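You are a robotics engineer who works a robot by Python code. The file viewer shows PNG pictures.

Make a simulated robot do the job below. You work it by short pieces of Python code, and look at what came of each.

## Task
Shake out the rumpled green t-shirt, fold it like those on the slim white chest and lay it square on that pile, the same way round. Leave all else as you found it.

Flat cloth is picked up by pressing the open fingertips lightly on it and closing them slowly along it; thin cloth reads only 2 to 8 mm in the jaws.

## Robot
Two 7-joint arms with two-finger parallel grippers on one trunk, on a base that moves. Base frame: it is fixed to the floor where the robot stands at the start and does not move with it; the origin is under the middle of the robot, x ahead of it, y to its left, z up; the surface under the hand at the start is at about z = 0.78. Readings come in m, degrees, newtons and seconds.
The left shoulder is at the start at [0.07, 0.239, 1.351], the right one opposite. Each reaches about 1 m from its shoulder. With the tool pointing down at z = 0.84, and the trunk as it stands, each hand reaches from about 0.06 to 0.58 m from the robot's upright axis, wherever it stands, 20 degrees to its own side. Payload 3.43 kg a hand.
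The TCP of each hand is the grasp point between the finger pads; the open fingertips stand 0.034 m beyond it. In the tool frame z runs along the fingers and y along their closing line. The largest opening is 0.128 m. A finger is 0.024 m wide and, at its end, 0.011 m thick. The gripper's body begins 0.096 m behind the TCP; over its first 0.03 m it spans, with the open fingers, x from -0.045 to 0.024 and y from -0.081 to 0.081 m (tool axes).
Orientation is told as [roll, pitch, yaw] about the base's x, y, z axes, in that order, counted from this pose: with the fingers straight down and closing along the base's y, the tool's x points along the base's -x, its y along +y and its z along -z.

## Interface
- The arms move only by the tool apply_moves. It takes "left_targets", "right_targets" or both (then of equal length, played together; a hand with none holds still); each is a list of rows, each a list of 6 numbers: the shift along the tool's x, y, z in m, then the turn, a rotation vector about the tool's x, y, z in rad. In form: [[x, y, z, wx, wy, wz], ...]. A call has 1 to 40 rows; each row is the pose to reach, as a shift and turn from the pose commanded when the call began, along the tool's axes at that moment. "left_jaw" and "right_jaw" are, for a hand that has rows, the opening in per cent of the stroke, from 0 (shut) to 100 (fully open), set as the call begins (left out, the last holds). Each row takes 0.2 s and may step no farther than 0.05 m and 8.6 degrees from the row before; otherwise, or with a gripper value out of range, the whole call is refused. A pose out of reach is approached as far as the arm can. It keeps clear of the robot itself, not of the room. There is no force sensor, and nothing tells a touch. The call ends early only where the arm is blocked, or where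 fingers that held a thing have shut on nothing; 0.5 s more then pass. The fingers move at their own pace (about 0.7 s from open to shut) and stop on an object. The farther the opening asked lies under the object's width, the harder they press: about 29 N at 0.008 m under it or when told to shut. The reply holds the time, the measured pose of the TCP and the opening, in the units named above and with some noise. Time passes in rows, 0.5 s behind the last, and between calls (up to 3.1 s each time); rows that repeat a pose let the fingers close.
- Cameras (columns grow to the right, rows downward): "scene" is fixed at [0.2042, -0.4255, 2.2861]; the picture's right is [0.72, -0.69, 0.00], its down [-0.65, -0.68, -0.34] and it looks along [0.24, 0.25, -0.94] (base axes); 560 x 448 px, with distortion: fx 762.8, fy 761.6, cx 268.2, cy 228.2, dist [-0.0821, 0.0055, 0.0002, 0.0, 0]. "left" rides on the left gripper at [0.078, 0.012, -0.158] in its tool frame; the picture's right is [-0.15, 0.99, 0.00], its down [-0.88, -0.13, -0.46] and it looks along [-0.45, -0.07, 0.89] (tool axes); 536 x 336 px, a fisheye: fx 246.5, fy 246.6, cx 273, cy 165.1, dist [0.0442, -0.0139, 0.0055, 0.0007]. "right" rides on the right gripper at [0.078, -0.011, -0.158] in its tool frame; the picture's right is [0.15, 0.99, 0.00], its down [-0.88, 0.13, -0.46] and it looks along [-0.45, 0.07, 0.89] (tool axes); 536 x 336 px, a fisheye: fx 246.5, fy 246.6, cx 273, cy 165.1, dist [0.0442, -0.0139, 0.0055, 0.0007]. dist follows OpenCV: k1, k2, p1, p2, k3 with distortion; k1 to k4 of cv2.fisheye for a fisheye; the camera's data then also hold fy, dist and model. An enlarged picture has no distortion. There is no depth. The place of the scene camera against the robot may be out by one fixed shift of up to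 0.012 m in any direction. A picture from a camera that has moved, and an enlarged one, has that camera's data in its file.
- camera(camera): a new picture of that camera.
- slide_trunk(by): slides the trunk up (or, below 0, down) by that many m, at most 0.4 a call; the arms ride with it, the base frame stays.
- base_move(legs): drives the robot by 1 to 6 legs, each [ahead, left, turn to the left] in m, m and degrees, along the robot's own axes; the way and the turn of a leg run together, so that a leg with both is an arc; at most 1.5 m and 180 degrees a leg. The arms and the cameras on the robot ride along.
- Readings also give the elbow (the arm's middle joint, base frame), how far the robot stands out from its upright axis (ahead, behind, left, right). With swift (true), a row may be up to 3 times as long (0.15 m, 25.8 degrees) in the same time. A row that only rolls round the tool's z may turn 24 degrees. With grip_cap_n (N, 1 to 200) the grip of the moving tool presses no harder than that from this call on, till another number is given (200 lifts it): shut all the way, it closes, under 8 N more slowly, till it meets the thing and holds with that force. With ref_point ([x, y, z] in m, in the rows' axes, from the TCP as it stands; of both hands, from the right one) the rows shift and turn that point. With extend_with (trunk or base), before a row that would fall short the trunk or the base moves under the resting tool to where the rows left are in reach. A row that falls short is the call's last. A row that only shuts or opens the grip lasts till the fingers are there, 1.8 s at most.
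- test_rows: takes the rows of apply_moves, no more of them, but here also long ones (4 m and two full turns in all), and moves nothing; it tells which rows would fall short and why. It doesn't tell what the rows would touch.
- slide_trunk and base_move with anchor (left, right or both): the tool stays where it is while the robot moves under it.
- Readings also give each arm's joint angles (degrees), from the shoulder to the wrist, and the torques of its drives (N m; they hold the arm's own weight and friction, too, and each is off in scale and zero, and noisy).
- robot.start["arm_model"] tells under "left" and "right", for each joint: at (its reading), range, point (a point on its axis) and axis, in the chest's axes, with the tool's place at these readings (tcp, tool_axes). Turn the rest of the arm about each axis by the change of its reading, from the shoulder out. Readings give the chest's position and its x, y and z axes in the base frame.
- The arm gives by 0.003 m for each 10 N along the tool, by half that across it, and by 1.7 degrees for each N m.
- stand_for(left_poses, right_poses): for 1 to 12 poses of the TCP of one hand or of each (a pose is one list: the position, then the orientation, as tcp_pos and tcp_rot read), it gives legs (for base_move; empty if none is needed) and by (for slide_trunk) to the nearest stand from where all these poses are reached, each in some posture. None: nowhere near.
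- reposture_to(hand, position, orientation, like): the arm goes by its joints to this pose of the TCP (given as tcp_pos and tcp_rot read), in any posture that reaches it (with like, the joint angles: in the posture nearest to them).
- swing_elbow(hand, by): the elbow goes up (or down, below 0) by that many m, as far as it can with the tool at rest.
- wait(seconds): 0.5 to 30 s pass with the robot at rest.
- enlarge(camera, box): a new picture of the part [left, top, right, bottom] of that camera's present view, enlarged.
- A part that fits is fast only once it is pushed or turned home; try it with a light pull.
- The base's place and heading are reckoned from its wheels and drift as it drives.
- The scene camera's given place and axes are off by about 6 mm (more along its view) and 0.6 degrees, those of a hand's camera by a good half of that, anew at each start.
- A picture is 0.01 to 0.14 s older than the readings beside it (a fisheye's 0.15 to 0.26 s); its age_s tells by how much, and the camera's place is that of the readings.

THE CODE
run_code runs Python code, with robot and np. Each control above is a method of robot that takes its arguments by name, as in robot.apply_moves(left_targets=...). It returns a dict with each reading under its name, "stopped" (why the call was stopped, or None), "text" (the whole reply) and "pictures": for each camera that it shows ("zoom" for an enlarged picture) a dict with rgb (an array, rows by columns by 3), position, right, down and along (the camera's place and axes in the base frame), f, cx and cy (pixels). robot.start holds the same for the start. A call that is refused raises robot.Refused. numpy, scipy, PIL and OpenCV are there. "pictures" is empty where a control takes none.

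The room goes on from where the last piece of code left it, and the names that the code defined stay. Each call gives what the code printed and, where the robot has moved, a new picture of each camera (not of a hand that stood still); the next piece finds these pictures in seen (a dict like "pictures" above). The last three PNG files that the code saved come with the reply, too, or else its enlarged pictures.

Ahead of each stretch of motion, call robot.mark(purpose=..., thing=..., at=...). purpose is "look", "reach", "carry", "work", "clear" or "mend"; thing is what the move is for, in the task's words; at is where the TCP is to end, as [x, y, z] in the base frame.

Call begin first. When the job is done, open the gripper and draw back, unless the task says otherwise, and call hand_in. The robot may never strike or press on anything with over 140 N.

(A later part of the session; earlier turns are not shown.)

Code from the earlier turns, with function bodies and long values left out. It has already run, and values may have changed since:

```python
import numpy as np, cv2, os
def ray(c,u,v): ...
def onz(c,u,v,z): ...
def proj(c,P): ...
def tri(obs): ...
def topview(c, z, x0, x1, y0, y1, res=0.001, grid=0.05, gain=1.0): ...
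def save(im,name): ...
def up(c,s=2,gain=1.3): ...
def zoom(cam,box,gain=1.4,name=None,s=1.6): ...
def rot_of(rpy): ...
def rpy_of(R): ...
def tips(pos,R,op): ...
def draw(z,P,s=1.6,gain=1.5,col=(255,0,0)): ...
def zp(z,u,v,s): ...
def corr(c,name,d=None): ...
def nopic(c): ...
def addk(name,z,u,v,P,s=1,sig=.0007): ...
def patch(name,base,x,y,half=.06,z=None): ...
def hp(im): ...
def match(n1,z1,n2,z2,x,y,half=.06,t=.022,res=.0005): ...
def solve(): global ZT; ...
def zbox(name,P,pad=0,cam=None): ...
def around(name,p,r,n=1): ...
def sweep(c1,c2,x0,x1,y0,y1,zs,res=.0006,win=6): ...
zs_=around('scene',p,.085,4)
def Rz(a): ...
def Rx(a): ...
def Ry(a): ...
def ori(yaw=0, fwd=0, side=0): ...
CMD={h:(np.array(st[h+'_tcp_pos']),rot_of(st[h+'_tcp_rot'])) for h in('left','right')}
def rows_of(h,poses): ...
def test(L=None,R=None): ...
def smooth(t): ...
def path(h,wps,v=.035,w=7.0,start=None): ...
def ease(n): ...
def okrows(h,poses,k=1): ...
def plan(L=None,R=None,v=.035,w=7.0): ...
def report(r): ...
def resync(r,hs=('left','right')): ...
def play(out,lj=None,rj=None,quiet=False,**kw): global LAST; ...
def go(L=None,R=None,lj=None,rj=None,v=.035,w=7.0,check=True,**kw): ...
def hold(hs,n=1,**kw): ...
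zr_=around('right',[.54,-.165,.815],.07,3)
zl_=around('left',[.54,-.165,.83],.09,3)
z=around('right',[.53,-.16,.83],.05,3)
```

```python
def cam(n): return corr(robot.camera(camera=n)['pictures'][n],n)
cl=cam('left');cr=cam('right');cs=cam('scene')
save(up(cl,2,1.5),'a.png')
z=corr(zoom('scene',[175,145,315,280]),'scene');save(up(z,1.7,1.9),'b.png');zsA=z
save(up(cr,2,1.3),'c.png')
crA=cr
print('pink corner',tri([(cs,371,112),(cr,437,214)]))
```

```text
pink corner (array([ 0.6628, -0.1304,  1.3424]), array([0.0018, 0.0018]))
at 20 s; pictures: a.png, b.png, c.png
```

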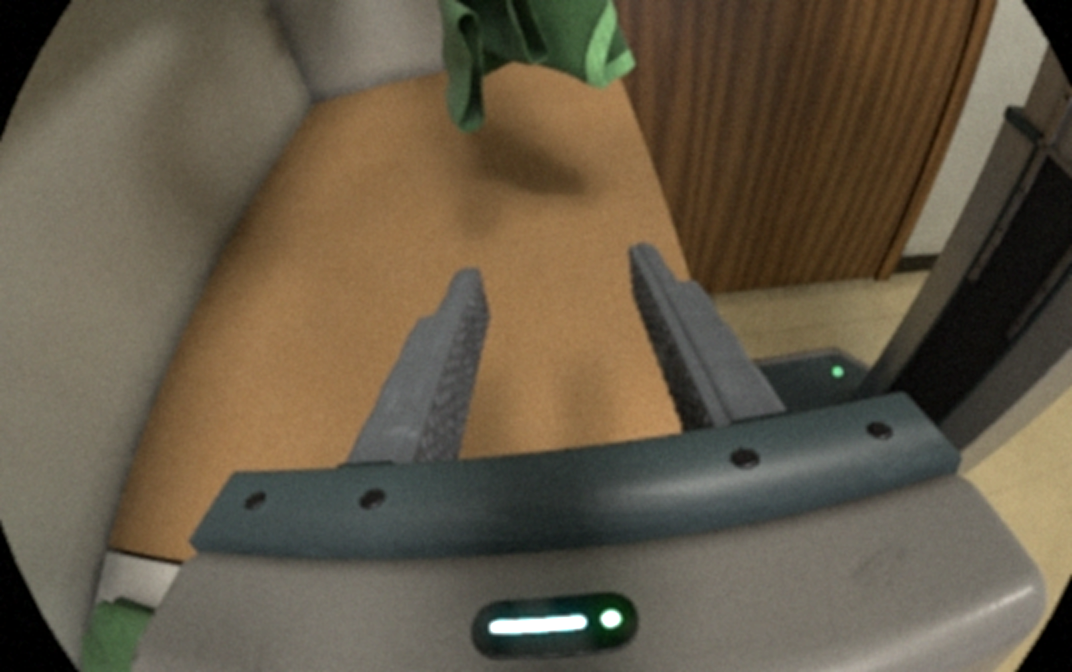

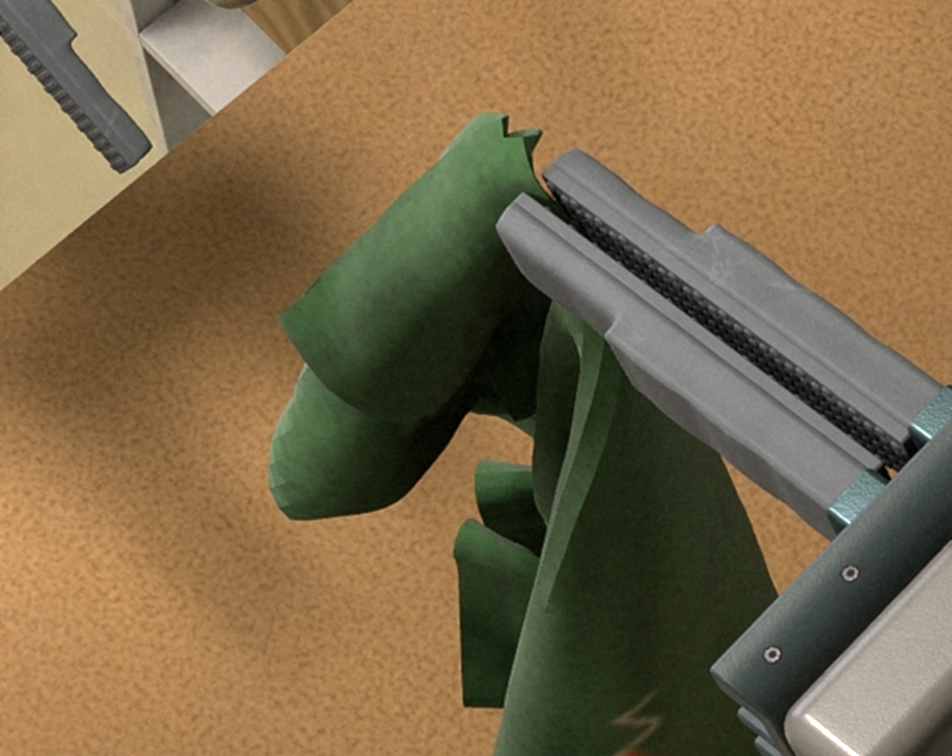

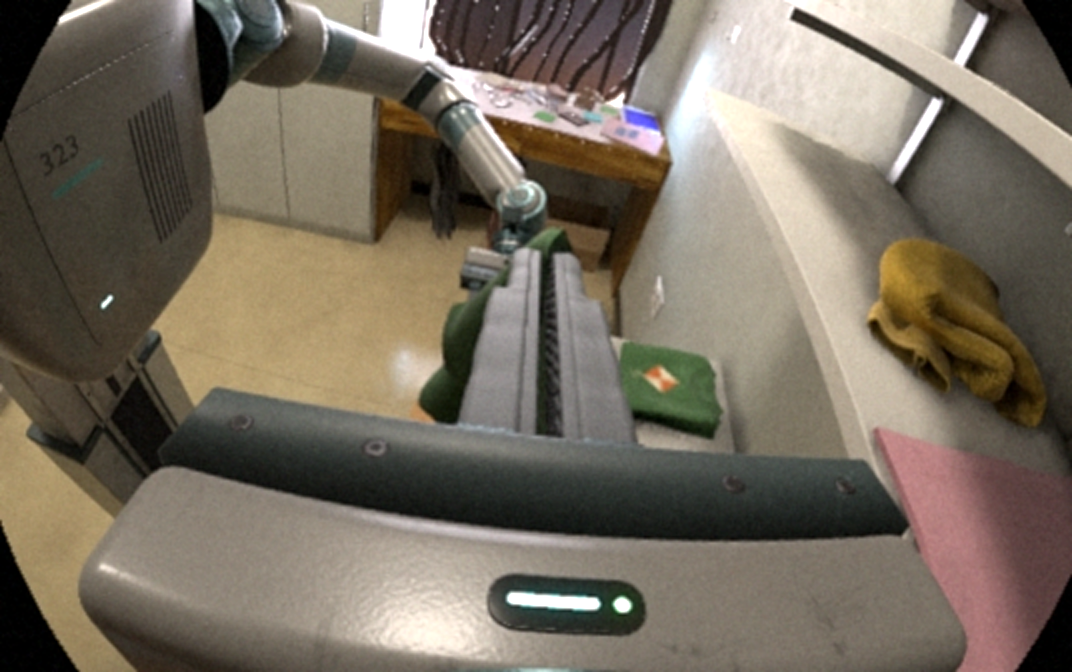

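```python
ims=[]
for i in range(4):
    r=robot.camera(camera='scene');print(r['text'])
    ims.append(up({'rgb':r['pictures']['scene']['rgb'][140:340,160:380]},2.2,1.8))
save(np.vstack([np.hstack(ims[:2]),np.hstack(ims[2:])]),'a.png')
z=corr(zoom('scene',[175,145,345,315]),'scene');save(up(z,1.7,1.9),'b.png');zsA=z
z=corr(zoom('left',[190,0,350,100]),'left');save(up(z,1.7,1.7),'c.png');zlA=z
```

```text
taken
taken
taken
taken
at 24 s; pictures: a.png, b.png, c.png
```

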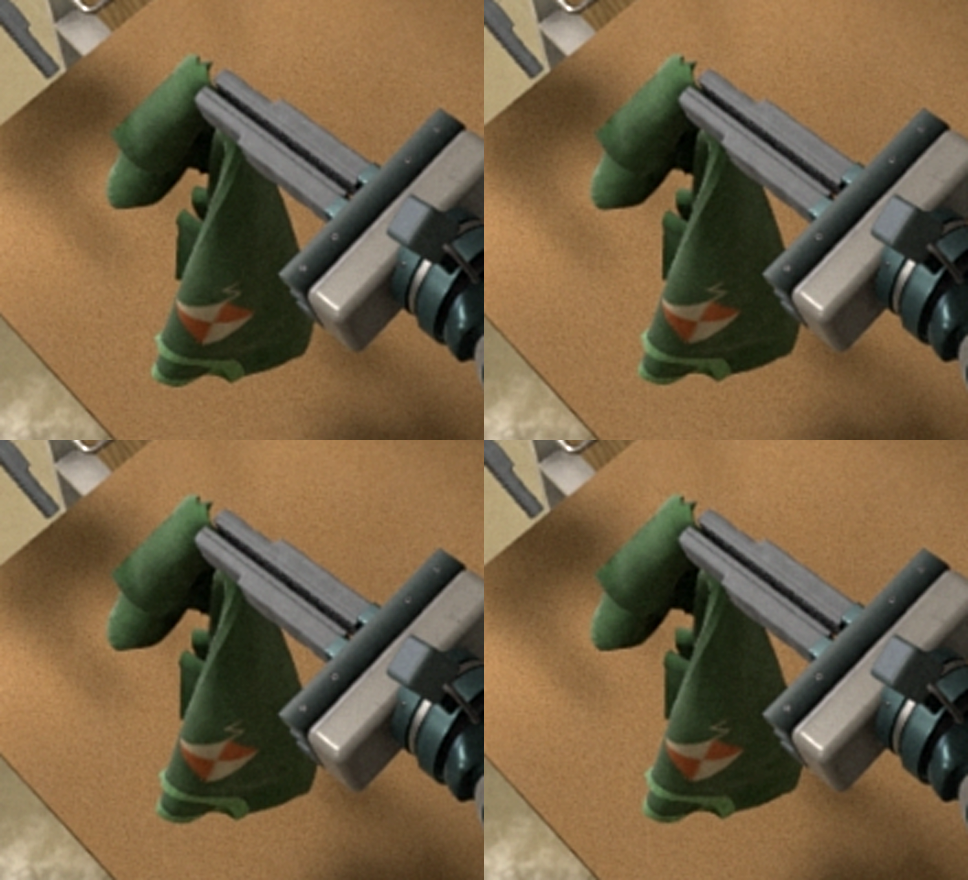

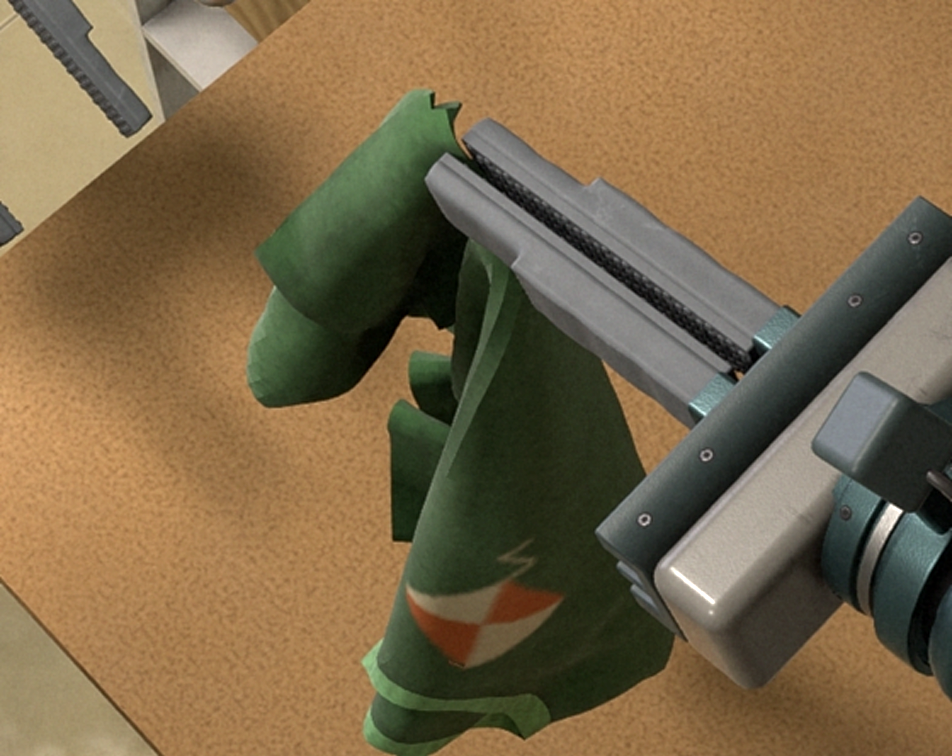

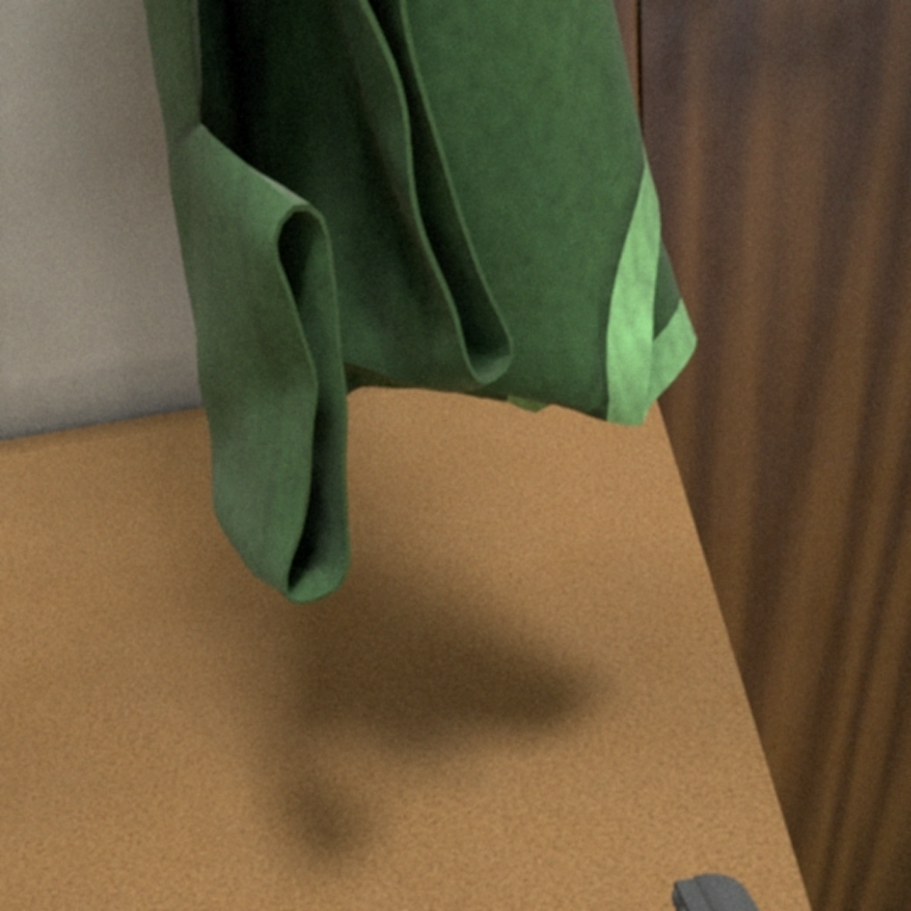

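```python
robot.mark(purpose='reach',thing='other hem corner of the green t-shirt',at=[.44,.07,1.15])
r=go(L=[([.44,.07,1.15],ori(90,0,-90))],lj=.08)
z=corr(zoom('left',[170,0,390,200]),'left');save(up(z,1.8,1.7),'c.png');zlA=z
z=corr(zoom('scene',[175,145,345,315]),'scene');save(up(z,1.7,1.9),'b.png');zsA=z
```

```text
left [0.4385, 0.0709, 1.1503] [-147.8, 89.8, -57.7] open 0.0807 err [-1.5  0.9  0.3] 0.2 elbow [0.233, 0.579, 1.144] q [34.1, 55.8, -54.8, 124.6, 142.6, -31.8, 97.0] tq [18.3, 11.52, 7.75, 6.15, 0.86, 0.25, -0.49]
right [0.4686, -0.1391, 1.3813] [15.6, 71.2, -73.4] open 0.0041 err [-1.4  0.9  1.3] 0.3 elbow [0.335, -0.543, 1.201] q [54.6, 46.5, -18.3, 123.6, -60.3, 71.6, -24.1] tq [18.76, 6.48, 8.13, 0.47, 0.28, -1.14, -0.14]
t 27.0 stopped None out [0.54, 0.3, 0.66, 0.63] chest [0.0044, -0.0, 1.3509] base [-0.0041, -0.0004, 0.2]
at 28 s; pictures: scene, left, c.png, b.png
```

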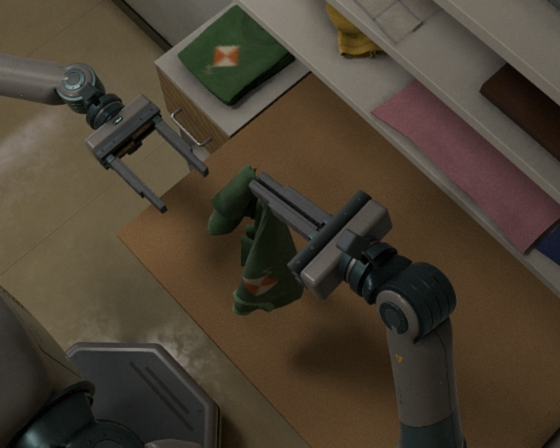

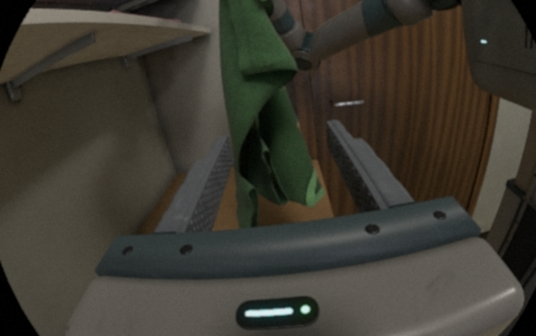

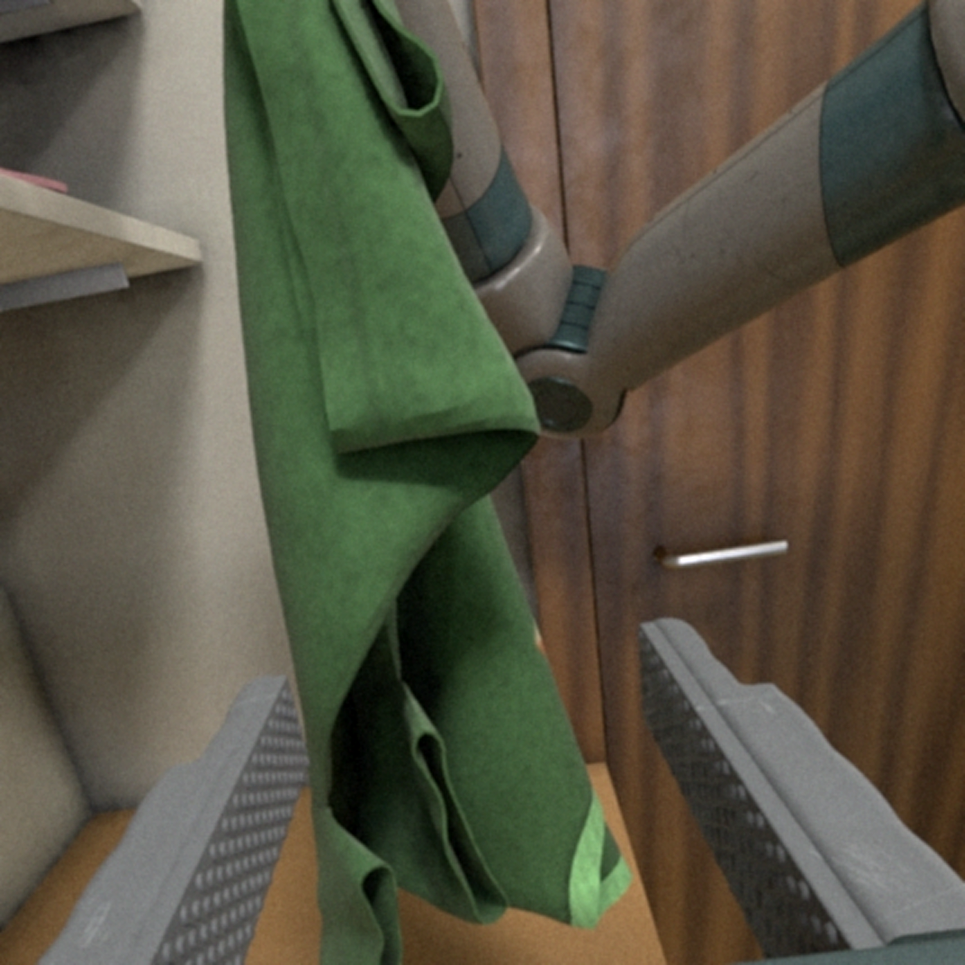

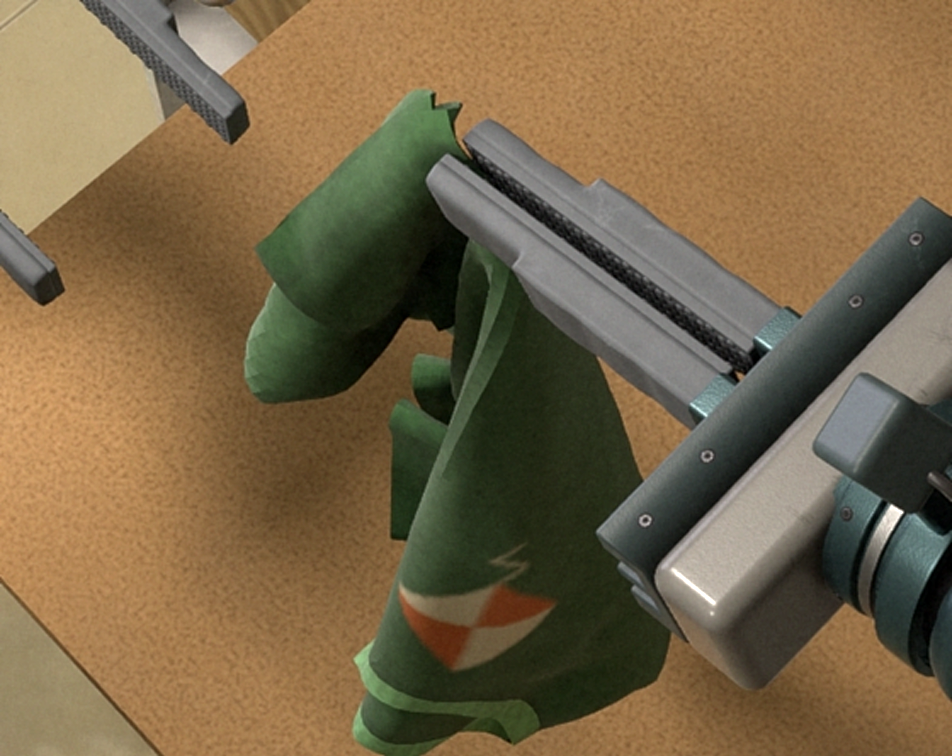

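```python
print('fold tip',tri([zp(zlA,539,432,1.8),zp(zsA,262,400,1.7)]),tri([zp(zlA,539,432,1.8),zp(zsA,246,360,1.7)]))
print('upper flap',tri([zp(zlA,412,117,1.8),zp(zsA,257,250,1.7)]))
print('collar',tri([zp(zlA,630,880,1.8),zp(zsA,355,735,1.7)]))
d=ray(*zp(zlA,338,452,1.8));print(zlA['position'],d)
for y in (-.04,-.06,-.08,-.1,-.12):
    P=zlA['position']+d*(y-zlA['position'][1])/d[1];print(P.round(3),((proj(zsA,P)+.5)*1.7).round())
z=corr(zoom('left',[215,0,315,110]),'left');save(up(z,1.8,1.7),'c.png');zlB=z
z=corr(zoom('scene',[200,160,270,240]),'scene');save(up(z,1.9,2.3),'b.png');zsB=z
z=corr(zoom('right',[195,100,310,220]),'right');save(up(z,1.7,2),'a.png');zrB=z
```

```text
fold tip (array([ 0.4088, -0.0636,  1.1963]), array([0.0003, 0.0003])) (array([ 0.4121, -0.0496,  1.1982]), array([0.0025, 0.0025]))
upper flap (array([ 0.4307, -0.0504,  1.2771]), array([0.0033, 0.0033]))
collar (array([ 0.3809, -0.124 ,  0.9836]), array([0.0007, 0.0007]))
[0.43148249 0.22654658 1.22585341] [ 0.13646738 -0.98676578 -0.08757829]
[ 0.468 -0.04   1.202] [[341. 236.]]
[ 0.471 -0.06   1.2  ] [[387. 271.]]
[ 0.474 -0.08   1.199] [[433. 306.]]
[ 0.477 -0.1    1.197] [[479. 341.]]
[ 0.479 -0.12   1.195] [[526. 377.]]
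at 28 s; pictures: c.png, b.png, a.png
```

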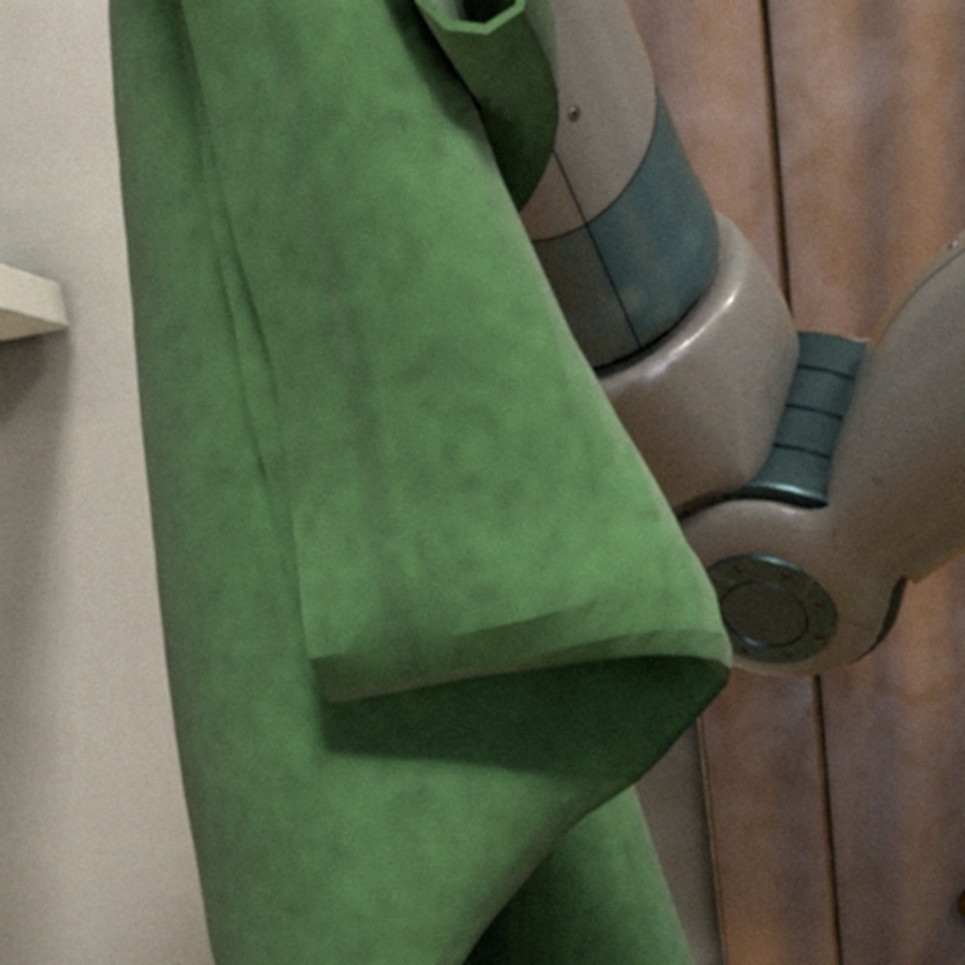

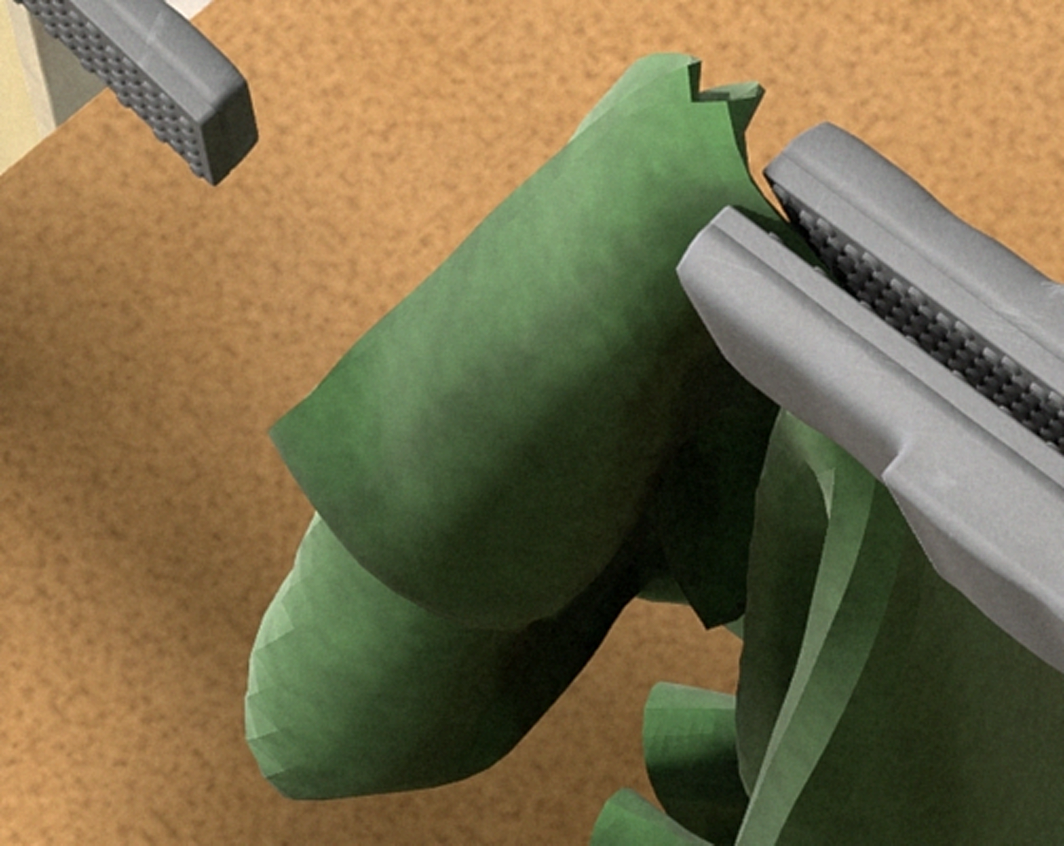

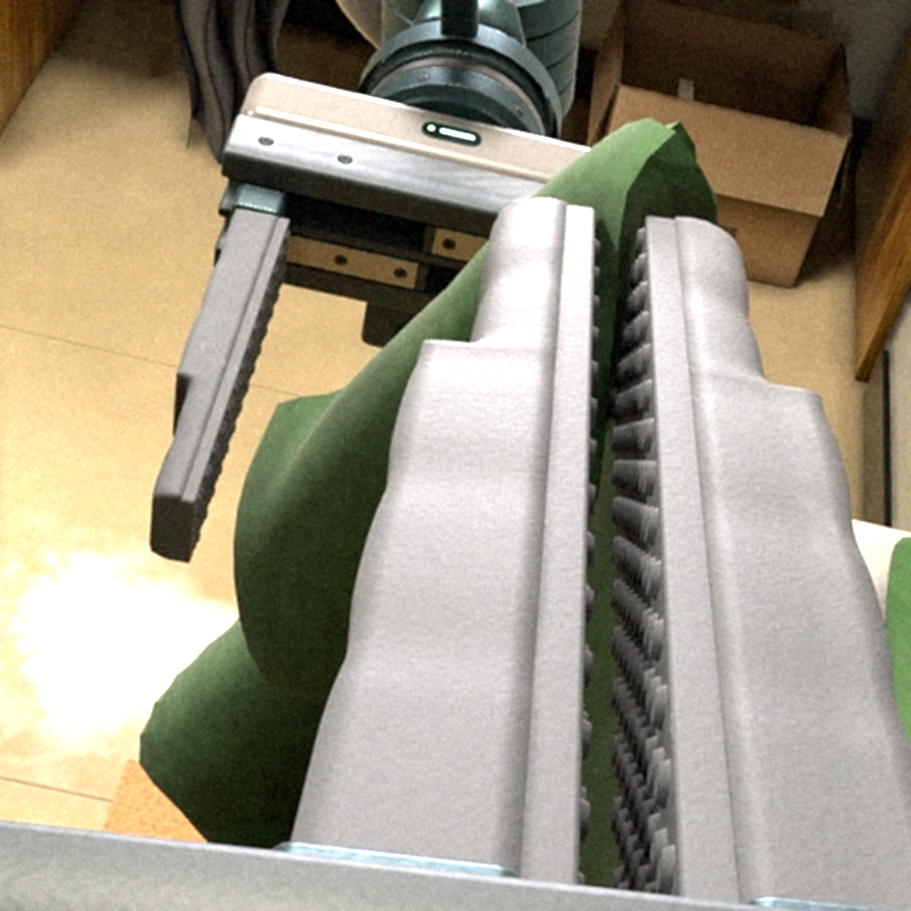

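```python
def hori(heading,down=0,roll=0):
    # fingers along heading, pitched down, camera on top; roll about the fingers
    return Rz(heading+90)@ori(90,0,-90+down)@Rz(roll)
robot.mark(purpose='reach',thing='other hem corner of the green t-shirt',at=[.448,.022,1.17])
r=go(L=[([.448,.022,1.17],hori(232))],R=[([.43,-.12,1.34],Rz(30)@CMD['right'][1])],lj=.045,v=.008,w=3)
def settle(n=12,name='scene'):
    prev=None
    for i in range(n):
        a=cv2.GaussianBlur(robot.camera(camera=name)['pictures'][name]['rgb'].astype(np.float32),(0,0),1.2)
        if prev is not None:
            d=(np.abs(a/a.mean()-prev/prev.mean()).max(2)>.15).sum();print(d,end=' ')
        prev=a
settle()
z=corr(zoom('left',[170,0,390,200]),'left');save(up(z,1.8,1.7),'c.png');zlA=z
z=around('scene',[.41,-.04,1.2],.11);save(up(z,1.7,1.9),'b.png');zsA=z
```

```text
left [0.447, 0.0227, 1.171] [165.4, 89.9, -142.6] open 0.0455 err [-1.   0.7  1. ] 0.1 elbow [0.368, 0.463, 1.137] q [51.7, 35.2, -60.8, 99.6, 147.9, -74.2, 99.1] tq [26.58, 5.69, 8.39, 5.12, 1.27, 0.46, -0.48]
right [0.4282, -0.1184, 1.3406] [14.7, 71.0, -44.4] open 0.0041 err [-1.8  1.6  0.6] 0.4 elbow [0.377, -0.478, 1.168] q [54.4, 35.5, -23.1, 114.5, -45.8, 89.1, -41.8] tq [20.43, 3.99, 7.76, 2.36, 0.51, -1.0, -0.18]
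t 31.5 stopped None out [0.65, 0.3, 0.55, 0.56] chest [0.0055, -0.0003, 1.3509] base [-0.0041, -0.0004, 0.2]
273 326 207 155 181 87 4 0 0 0 0
at 33 s; pictures: scene, right, left, c.png, b.png
```

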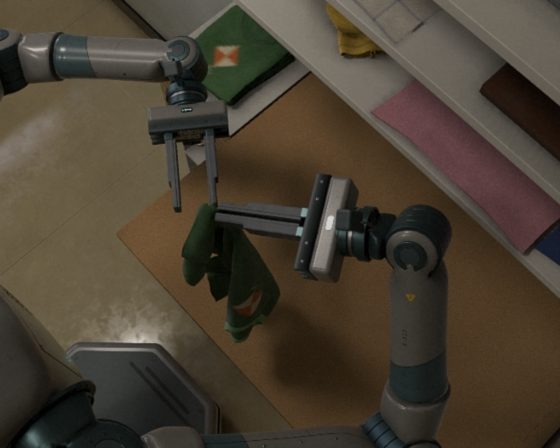

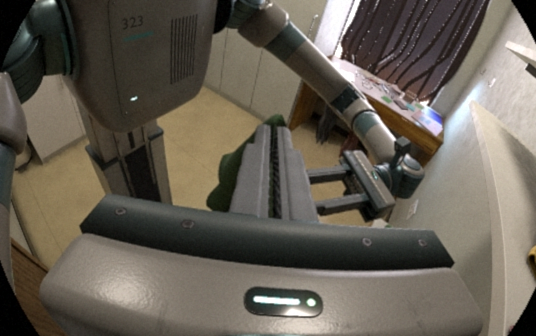

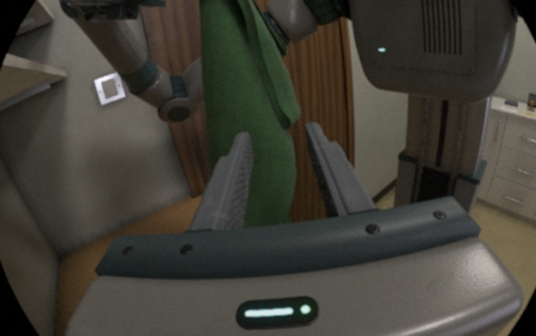

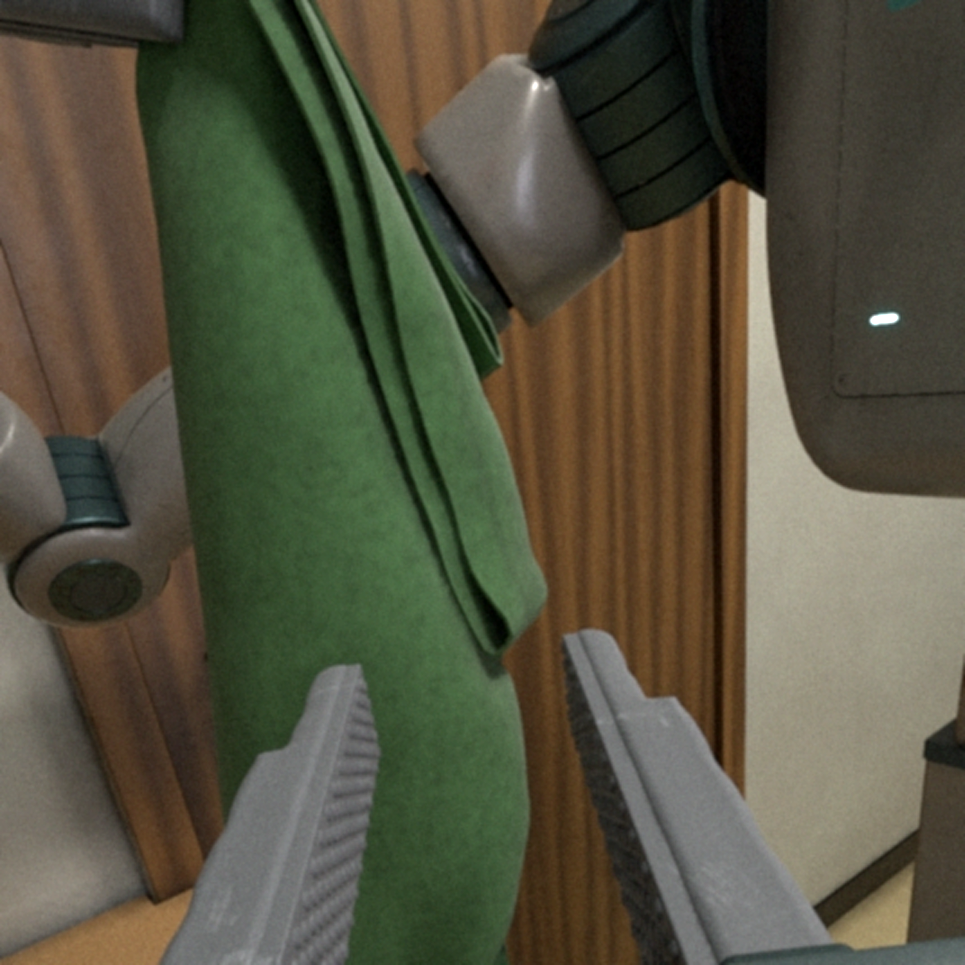

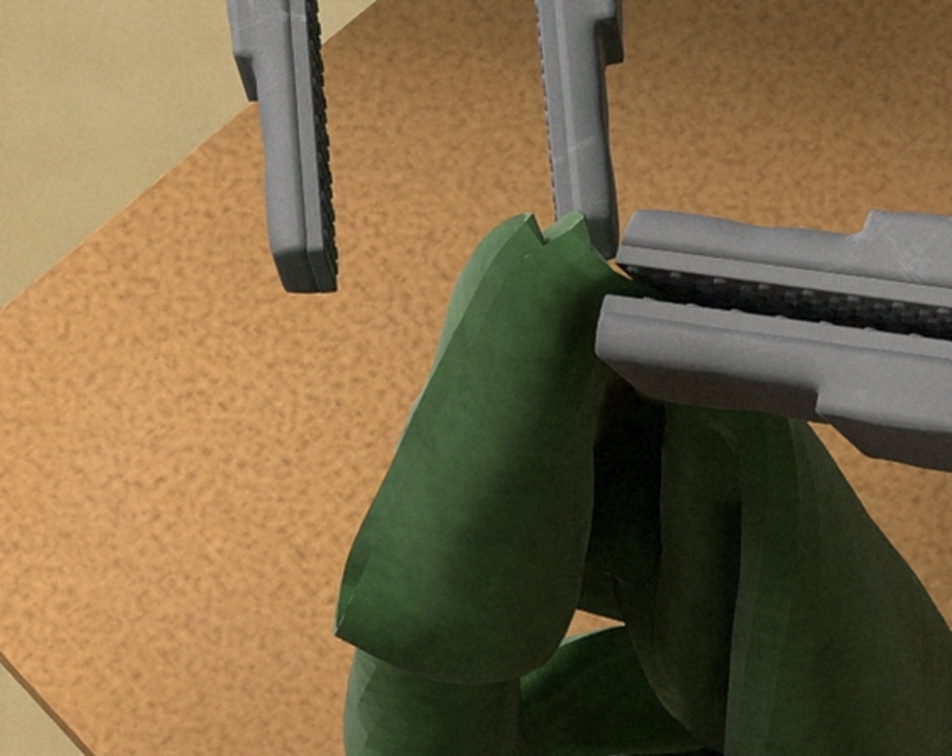

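```python
def moved(c,pa,Ra,pb,Rb):
    M=Rb@Ra.T;o=dict(c);o['position']=pb+M@(c['position']-pa)
    for k in('right','down','along'):o[k]=M@c[k]
    return o
Ra=ori(-85,0,72);zlB2=moved(zlB,np.array([.47,-.14,1.38]),Ra,*CMD['right'])
print('B',tri([zp(zlA,497,652,1.8),zp(zlB2,328,703,1.8)]))
print('B band',tri([zp(zlA,510,632,1.8),zp(zlB2,311,659,1.8)]))
print('A',tri([zp(zlA,500,367,1.8),zp(zsA,336,632,1.7)]),tri([zp(zlA,500,367,1.8),zp(zlB2,480,32,1.8)]))
print('tip',tri([zp(zlA,547,598,1.8),zp(zlB2,725,655,1.8)]))
z=corr(zoom('left',[245,75,335,165]),'left');save(up(z,1.8,2),'c.png');zlC=z
print(CMD['left'])
```

```text
B (array([ 0.3859, -0.0425,  1.1618]), array([0.0008, 0.0008]))
B band (array([ 0.3838, -0.0379,  1.1684]), array([0.0005, 0.0005]))
A (array([ 0.3483, -0.07  ,  1.2363]), array([0.0004, 0.0004])) (array([ 0.3551, -0.0623,  1.2378]), array([0.0012, 0.0012]))
tip (array([ 0.3347, -0.0751,  1.1593]), array([0.0009, 0.0009]))
(array([0.448, 0.022, 1.17 ]), array([[-4.44089210e-16, -7.88010754e-01, -6.15661475e-01],
       [-1.66533454e-16,  6.15661475e-01, -7.88010754e-01],
       [ 1.00000000e+00, -1.66533454e-16, -4.44089210e-16]]))
at 33 s; pictures: c.png
```

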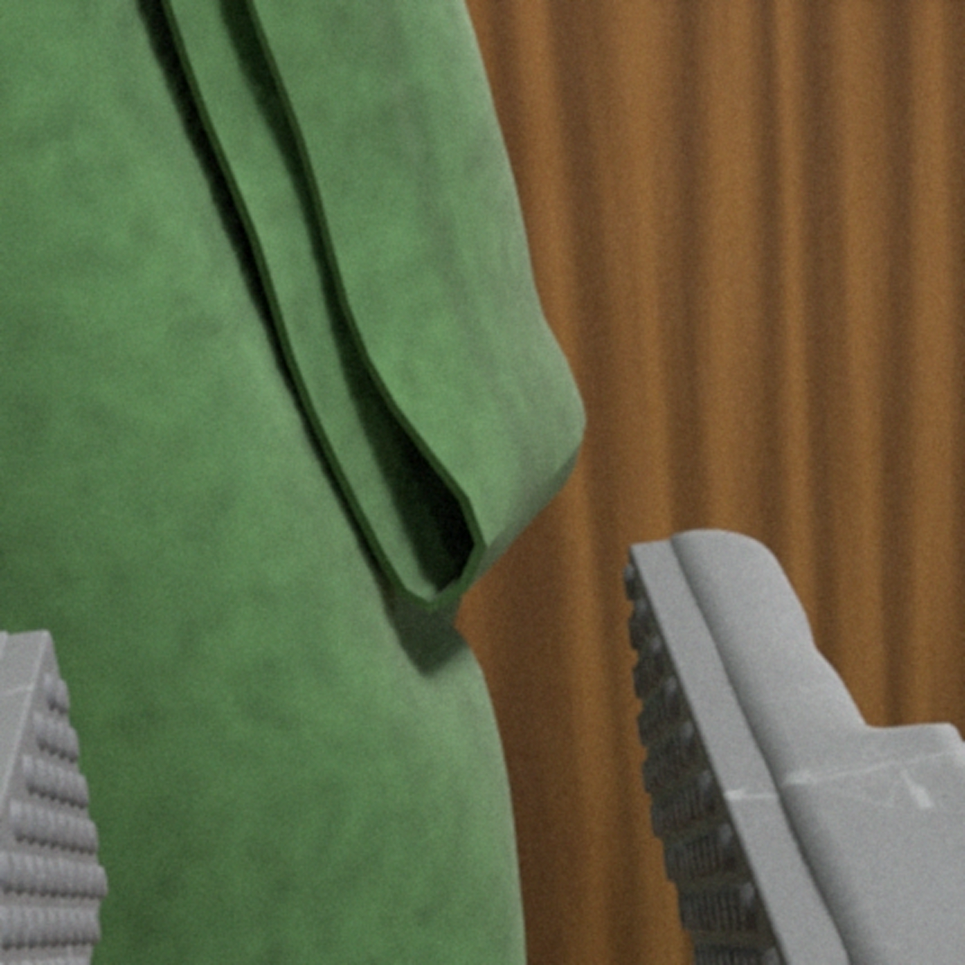

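```python
def unit(v):v=np.array(v,float);return v/np.linalg.norm(v)
def hd(a):return np.array([np.cos(np.radians(a)),np.sin(np.radians(a)),0])
Z=np.array([0,0,1.])
B=np.array([.386,-.0425,1.162]);s_=hd(212);n_=hd(122)
u_=np.cos(np.radians(15))*Z-np.sin(np.radians(15))*n_
d_=hd(223);d_=unit(d_-u_*(d_@u_))
zt=np.cos(np.radians(25))*d_+np.sin(np.radians(25))*u_
yt=unit(np.cross(d_,u_));xt=np.cross(yt,zt);RB=np.stack([xt,yt,zt],1)
print(RB.round(2),yt@n_)
tipF=B+.030*s_+.020*u_+.010*yt
pF=tipF-.034*zt;pS=pF-.037*u_
print(pF,pS)
print(test(L=[(pS,RB),(pF,RB)])['text'])
robot.mark(purpose='reach',thing='other hem corner of the green t-shirt',at=list(pF.round(3)))
r=go(L=[(pS-.03*d_+.012*yt,RB),(pS,RB)],lj=.036,v=.012,w=5)
settle(8)
z=corr(zoom('left',[220,70,330,180]),'left');save(up(z,1.8,2),'c.png');zlC=z
z=around('scene',[.39,-.04,1.17],.09);save(up(z,1.7,1.9),'b.png');zsA=z
```

```text
[[ 0.44 -0.66 -0.61]
 [ 0.09  0.71 -0.7 ]
 [ 0.9   0.25  0.36]] 0.9493374142558461
[ 0.37750799 -0.0318539   1.17145457] [ 0.37243333 -0.02373273  1.13571531]
every row is in reach
left [0.3709, -0.0232, 1.1363] [145.2, 63.5, -168.9] open 0.0355 err [-1.5  0.5  0.6] 0.1 elbow [0.289, 0.396, 1.016] q [30.4, 24.8, -51.6, 101.0, 148.8, -75.9, 111.5] tq [20.91, 3.64, 5.45, 7.56, 1.24, 0.33, -0.42]
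right [0.4283, -0.1191, 1.3406] [14.7, 71.1, -44.4] open 0.0041 err [-1.7  0.9  0.6] 0.3 elbow [0.377, -0.478, 1.168] q [54.4, 35.5, -23.1, 114.4, -45.7, 89.1, -41.8] tq [21.21, 4.68, 7.49, 1.39, 0.65, -0.94, -0.15]
t 35.5 stopped None out [0.6, 0.3, 0.48, 0.56] chest [0.005, -0.0008, 1.3507] base [-0.0041, -0.0004, 0.2]
150 58 0 0 0 0 0
at 36 s; pictures: scene, left, c.png, b.png
```

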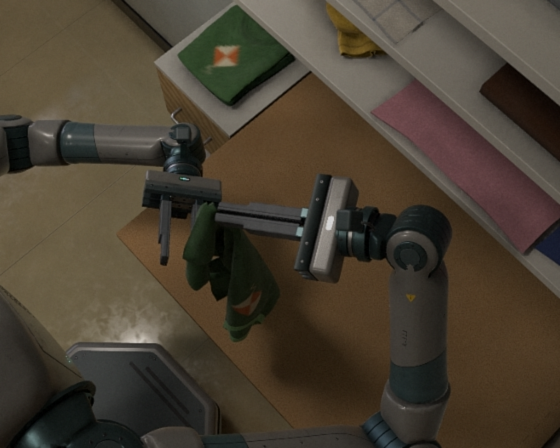

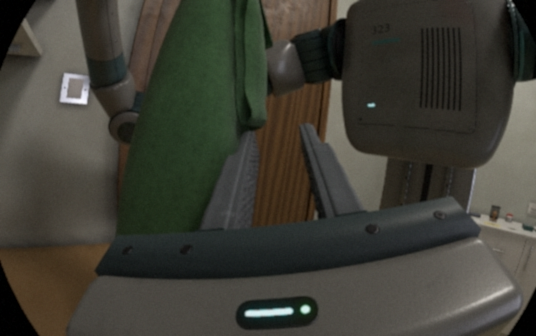

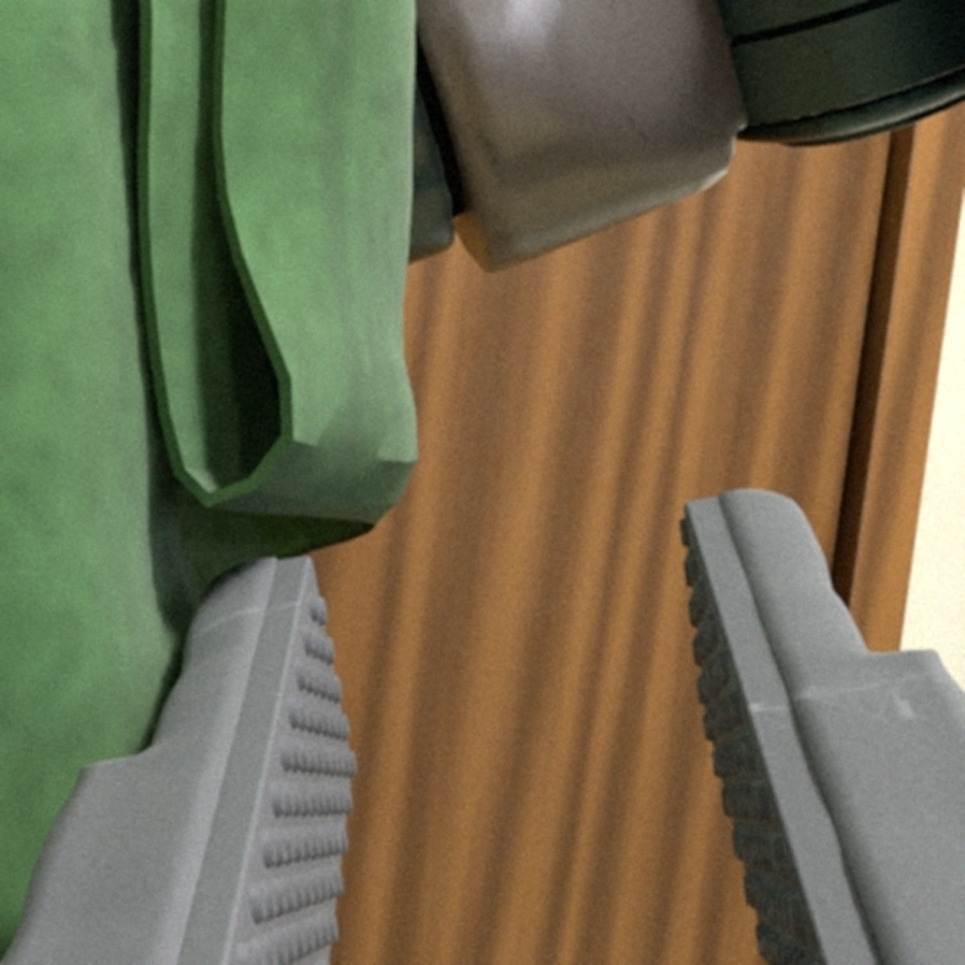

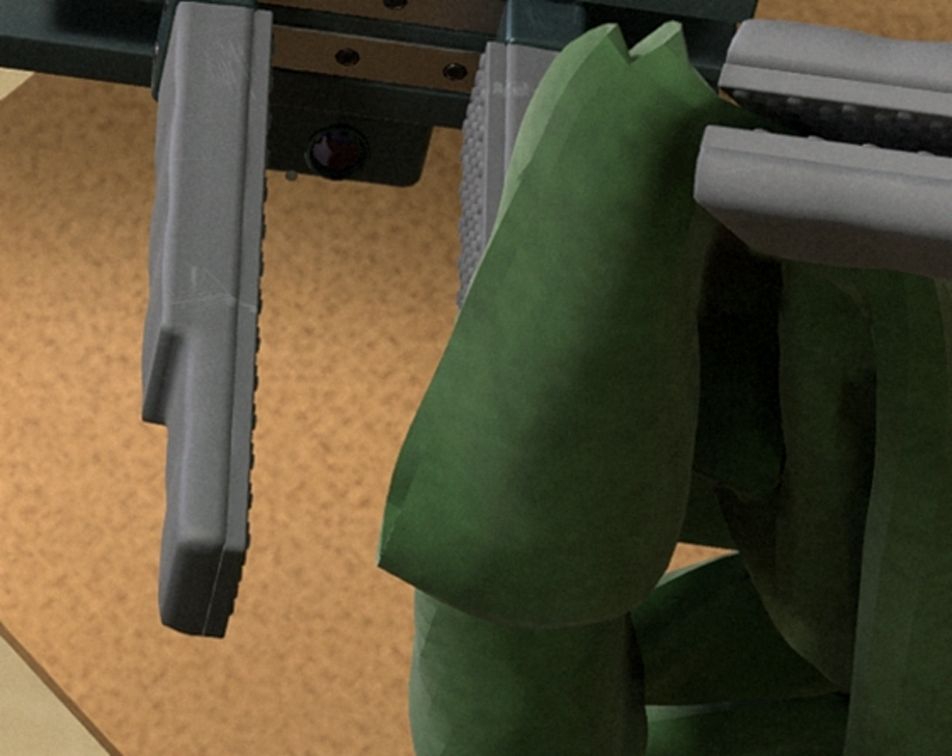

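```python
def frameB(head,pitch):
    d=hd(head);d=unit(d-u_*(d@u_))
    zt=np.cos(np.radians(pitch))*d+np.sin(np.radians(pitch))*u_
    yt=unit(np.cross(d,u_));return np.stack([np.cross(yt,zt),yt,zt],1)
nn=unit(np.cross(s_,u_))
def poseB(head,pitch,a,b,c,op=.036):
    R=frameB(head,pitch);corner=B+a*s_+b*nn+c*u_
    return corner-R@np.array([.012,-op/2,.034]),R
p,R=CMD['left'];cn=p+R@np.array([.012,-.018,.034])-B;print('now',cn@s_,cn@nn,cn@u_)
w1=poseB(240,30,.038,-.019,-.005);w2=poseB(240,30,.038,-.019,.012)
r=go(L=[w1,w2],v=.006,w=4)
settle(6)
z=corr(zoom('left',[220,70,330,180]),'left');save(up(z,1.8,2),'c.png');zlC=z
```

```text
now 0.023539415320773426 -0.006926769644293976 -0.006124306555560317
left [0.3574, -0.0452, 1.1495] [148.9, 63.9, -148.5] open 0.0355 err [-1.   1.   0.4] 0.3 elbow [0.239, 0.414, 0.997] q [22.3, 27.3, -48.1, 113.4, 142.5, -56.5, 108.6] tq [18.61, 3.8, 5.22, 7.91, 1.2, 0.5, -0.37]
right [0.4282, -0.1189, 1.3406] [14.7, 71.1, -44.4] open 0.0041 err [-1.8  1.1  0.6] 0.3 elbow [0.377, -0.478, 1.168] q [54.4, 35.5, -23.1, 114.3, -45.8, 89.1, -41.8] tq [20.85, 4.82, 8.3, 1.87, 0.62, -0.87, -0.12]
t 37.9 stopped None out [0.6, 0.3, 0.5, 0.56] chest [0.0047, -0.0007, 1.3507] base [-0.0041, -0.0004, 0.2]
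1 3 0 0 0
at 38 s; pictures: scene, left, c.png
```

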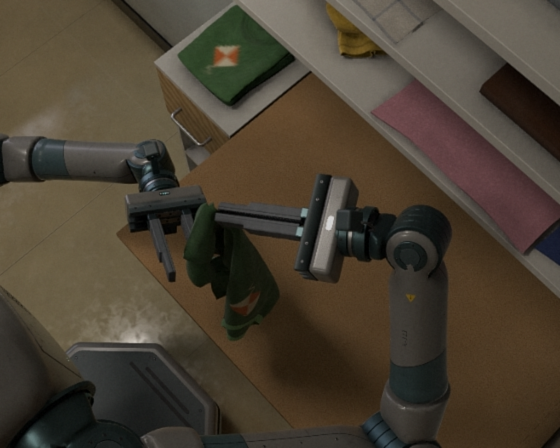

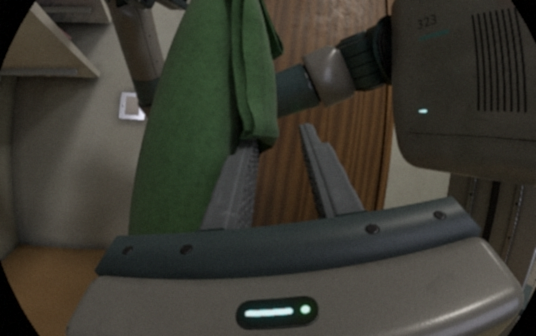

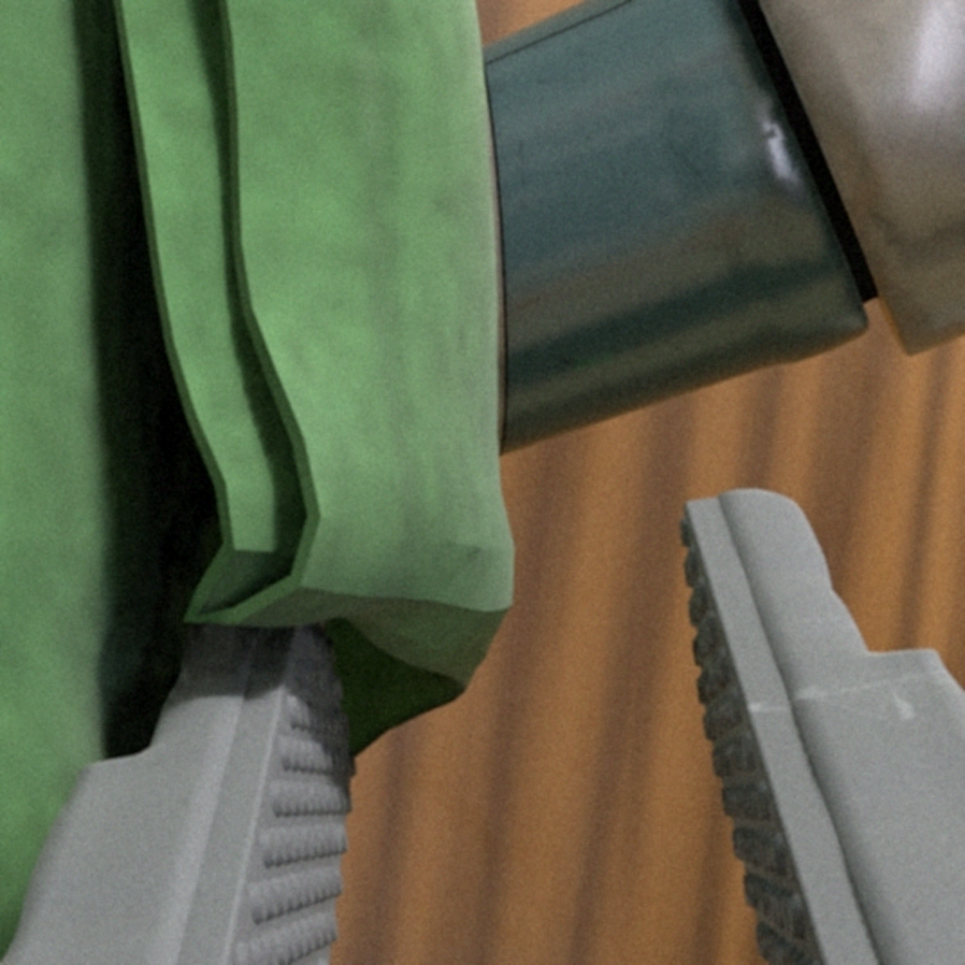

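```python
w1=poseB(212,38,.036,-.003,.014);w2=poseB(212,38,.028,-.002,.032)
r=go(L=[w1,w2],v=.006,w=4)
settle(6)
z=corr(zoom('left',[220,90,330,200]),'left');save(up(z,1.8,2),'c.png');zlC=z
```

```text
left [0.3697, -0.0338, 1.1684] [156.5, 49.7, -166.6] open 0.0355 err [-1.   0.5  0.7] 0.3 elbow [0.247, 0.307, 0.965] q [21.3, 11.7, -38.8, 97.4, 149.3, -84.9, 124.9] tq [19.57, -0.95, 2.91, 8.78, 1.08, 0.5, -0.36]
right [0.4282, -0.1197, 1.3405] [14.8, 71.1, -44.4] open 0.0041 err [-1.8  0.3  0.5] 0.3 elbow [0.377, -0.478, 1.168] q [54.5, 35.5, -23.1, 114.4, -45.7, 89.1, -41.8] tq [21.49, 4.14, 7.94, 1.67, 0.67, -0.94, -0.15]
t 40.9 stopped None out [0.6, 0.3, 0.38, 0.56] chest [0.0048, -0.0013, 1.3501] base [-0.0041, -0.0004, 0.2]
0 0 0 0 0
at 41 s; pictures: scene, left, c.png
```

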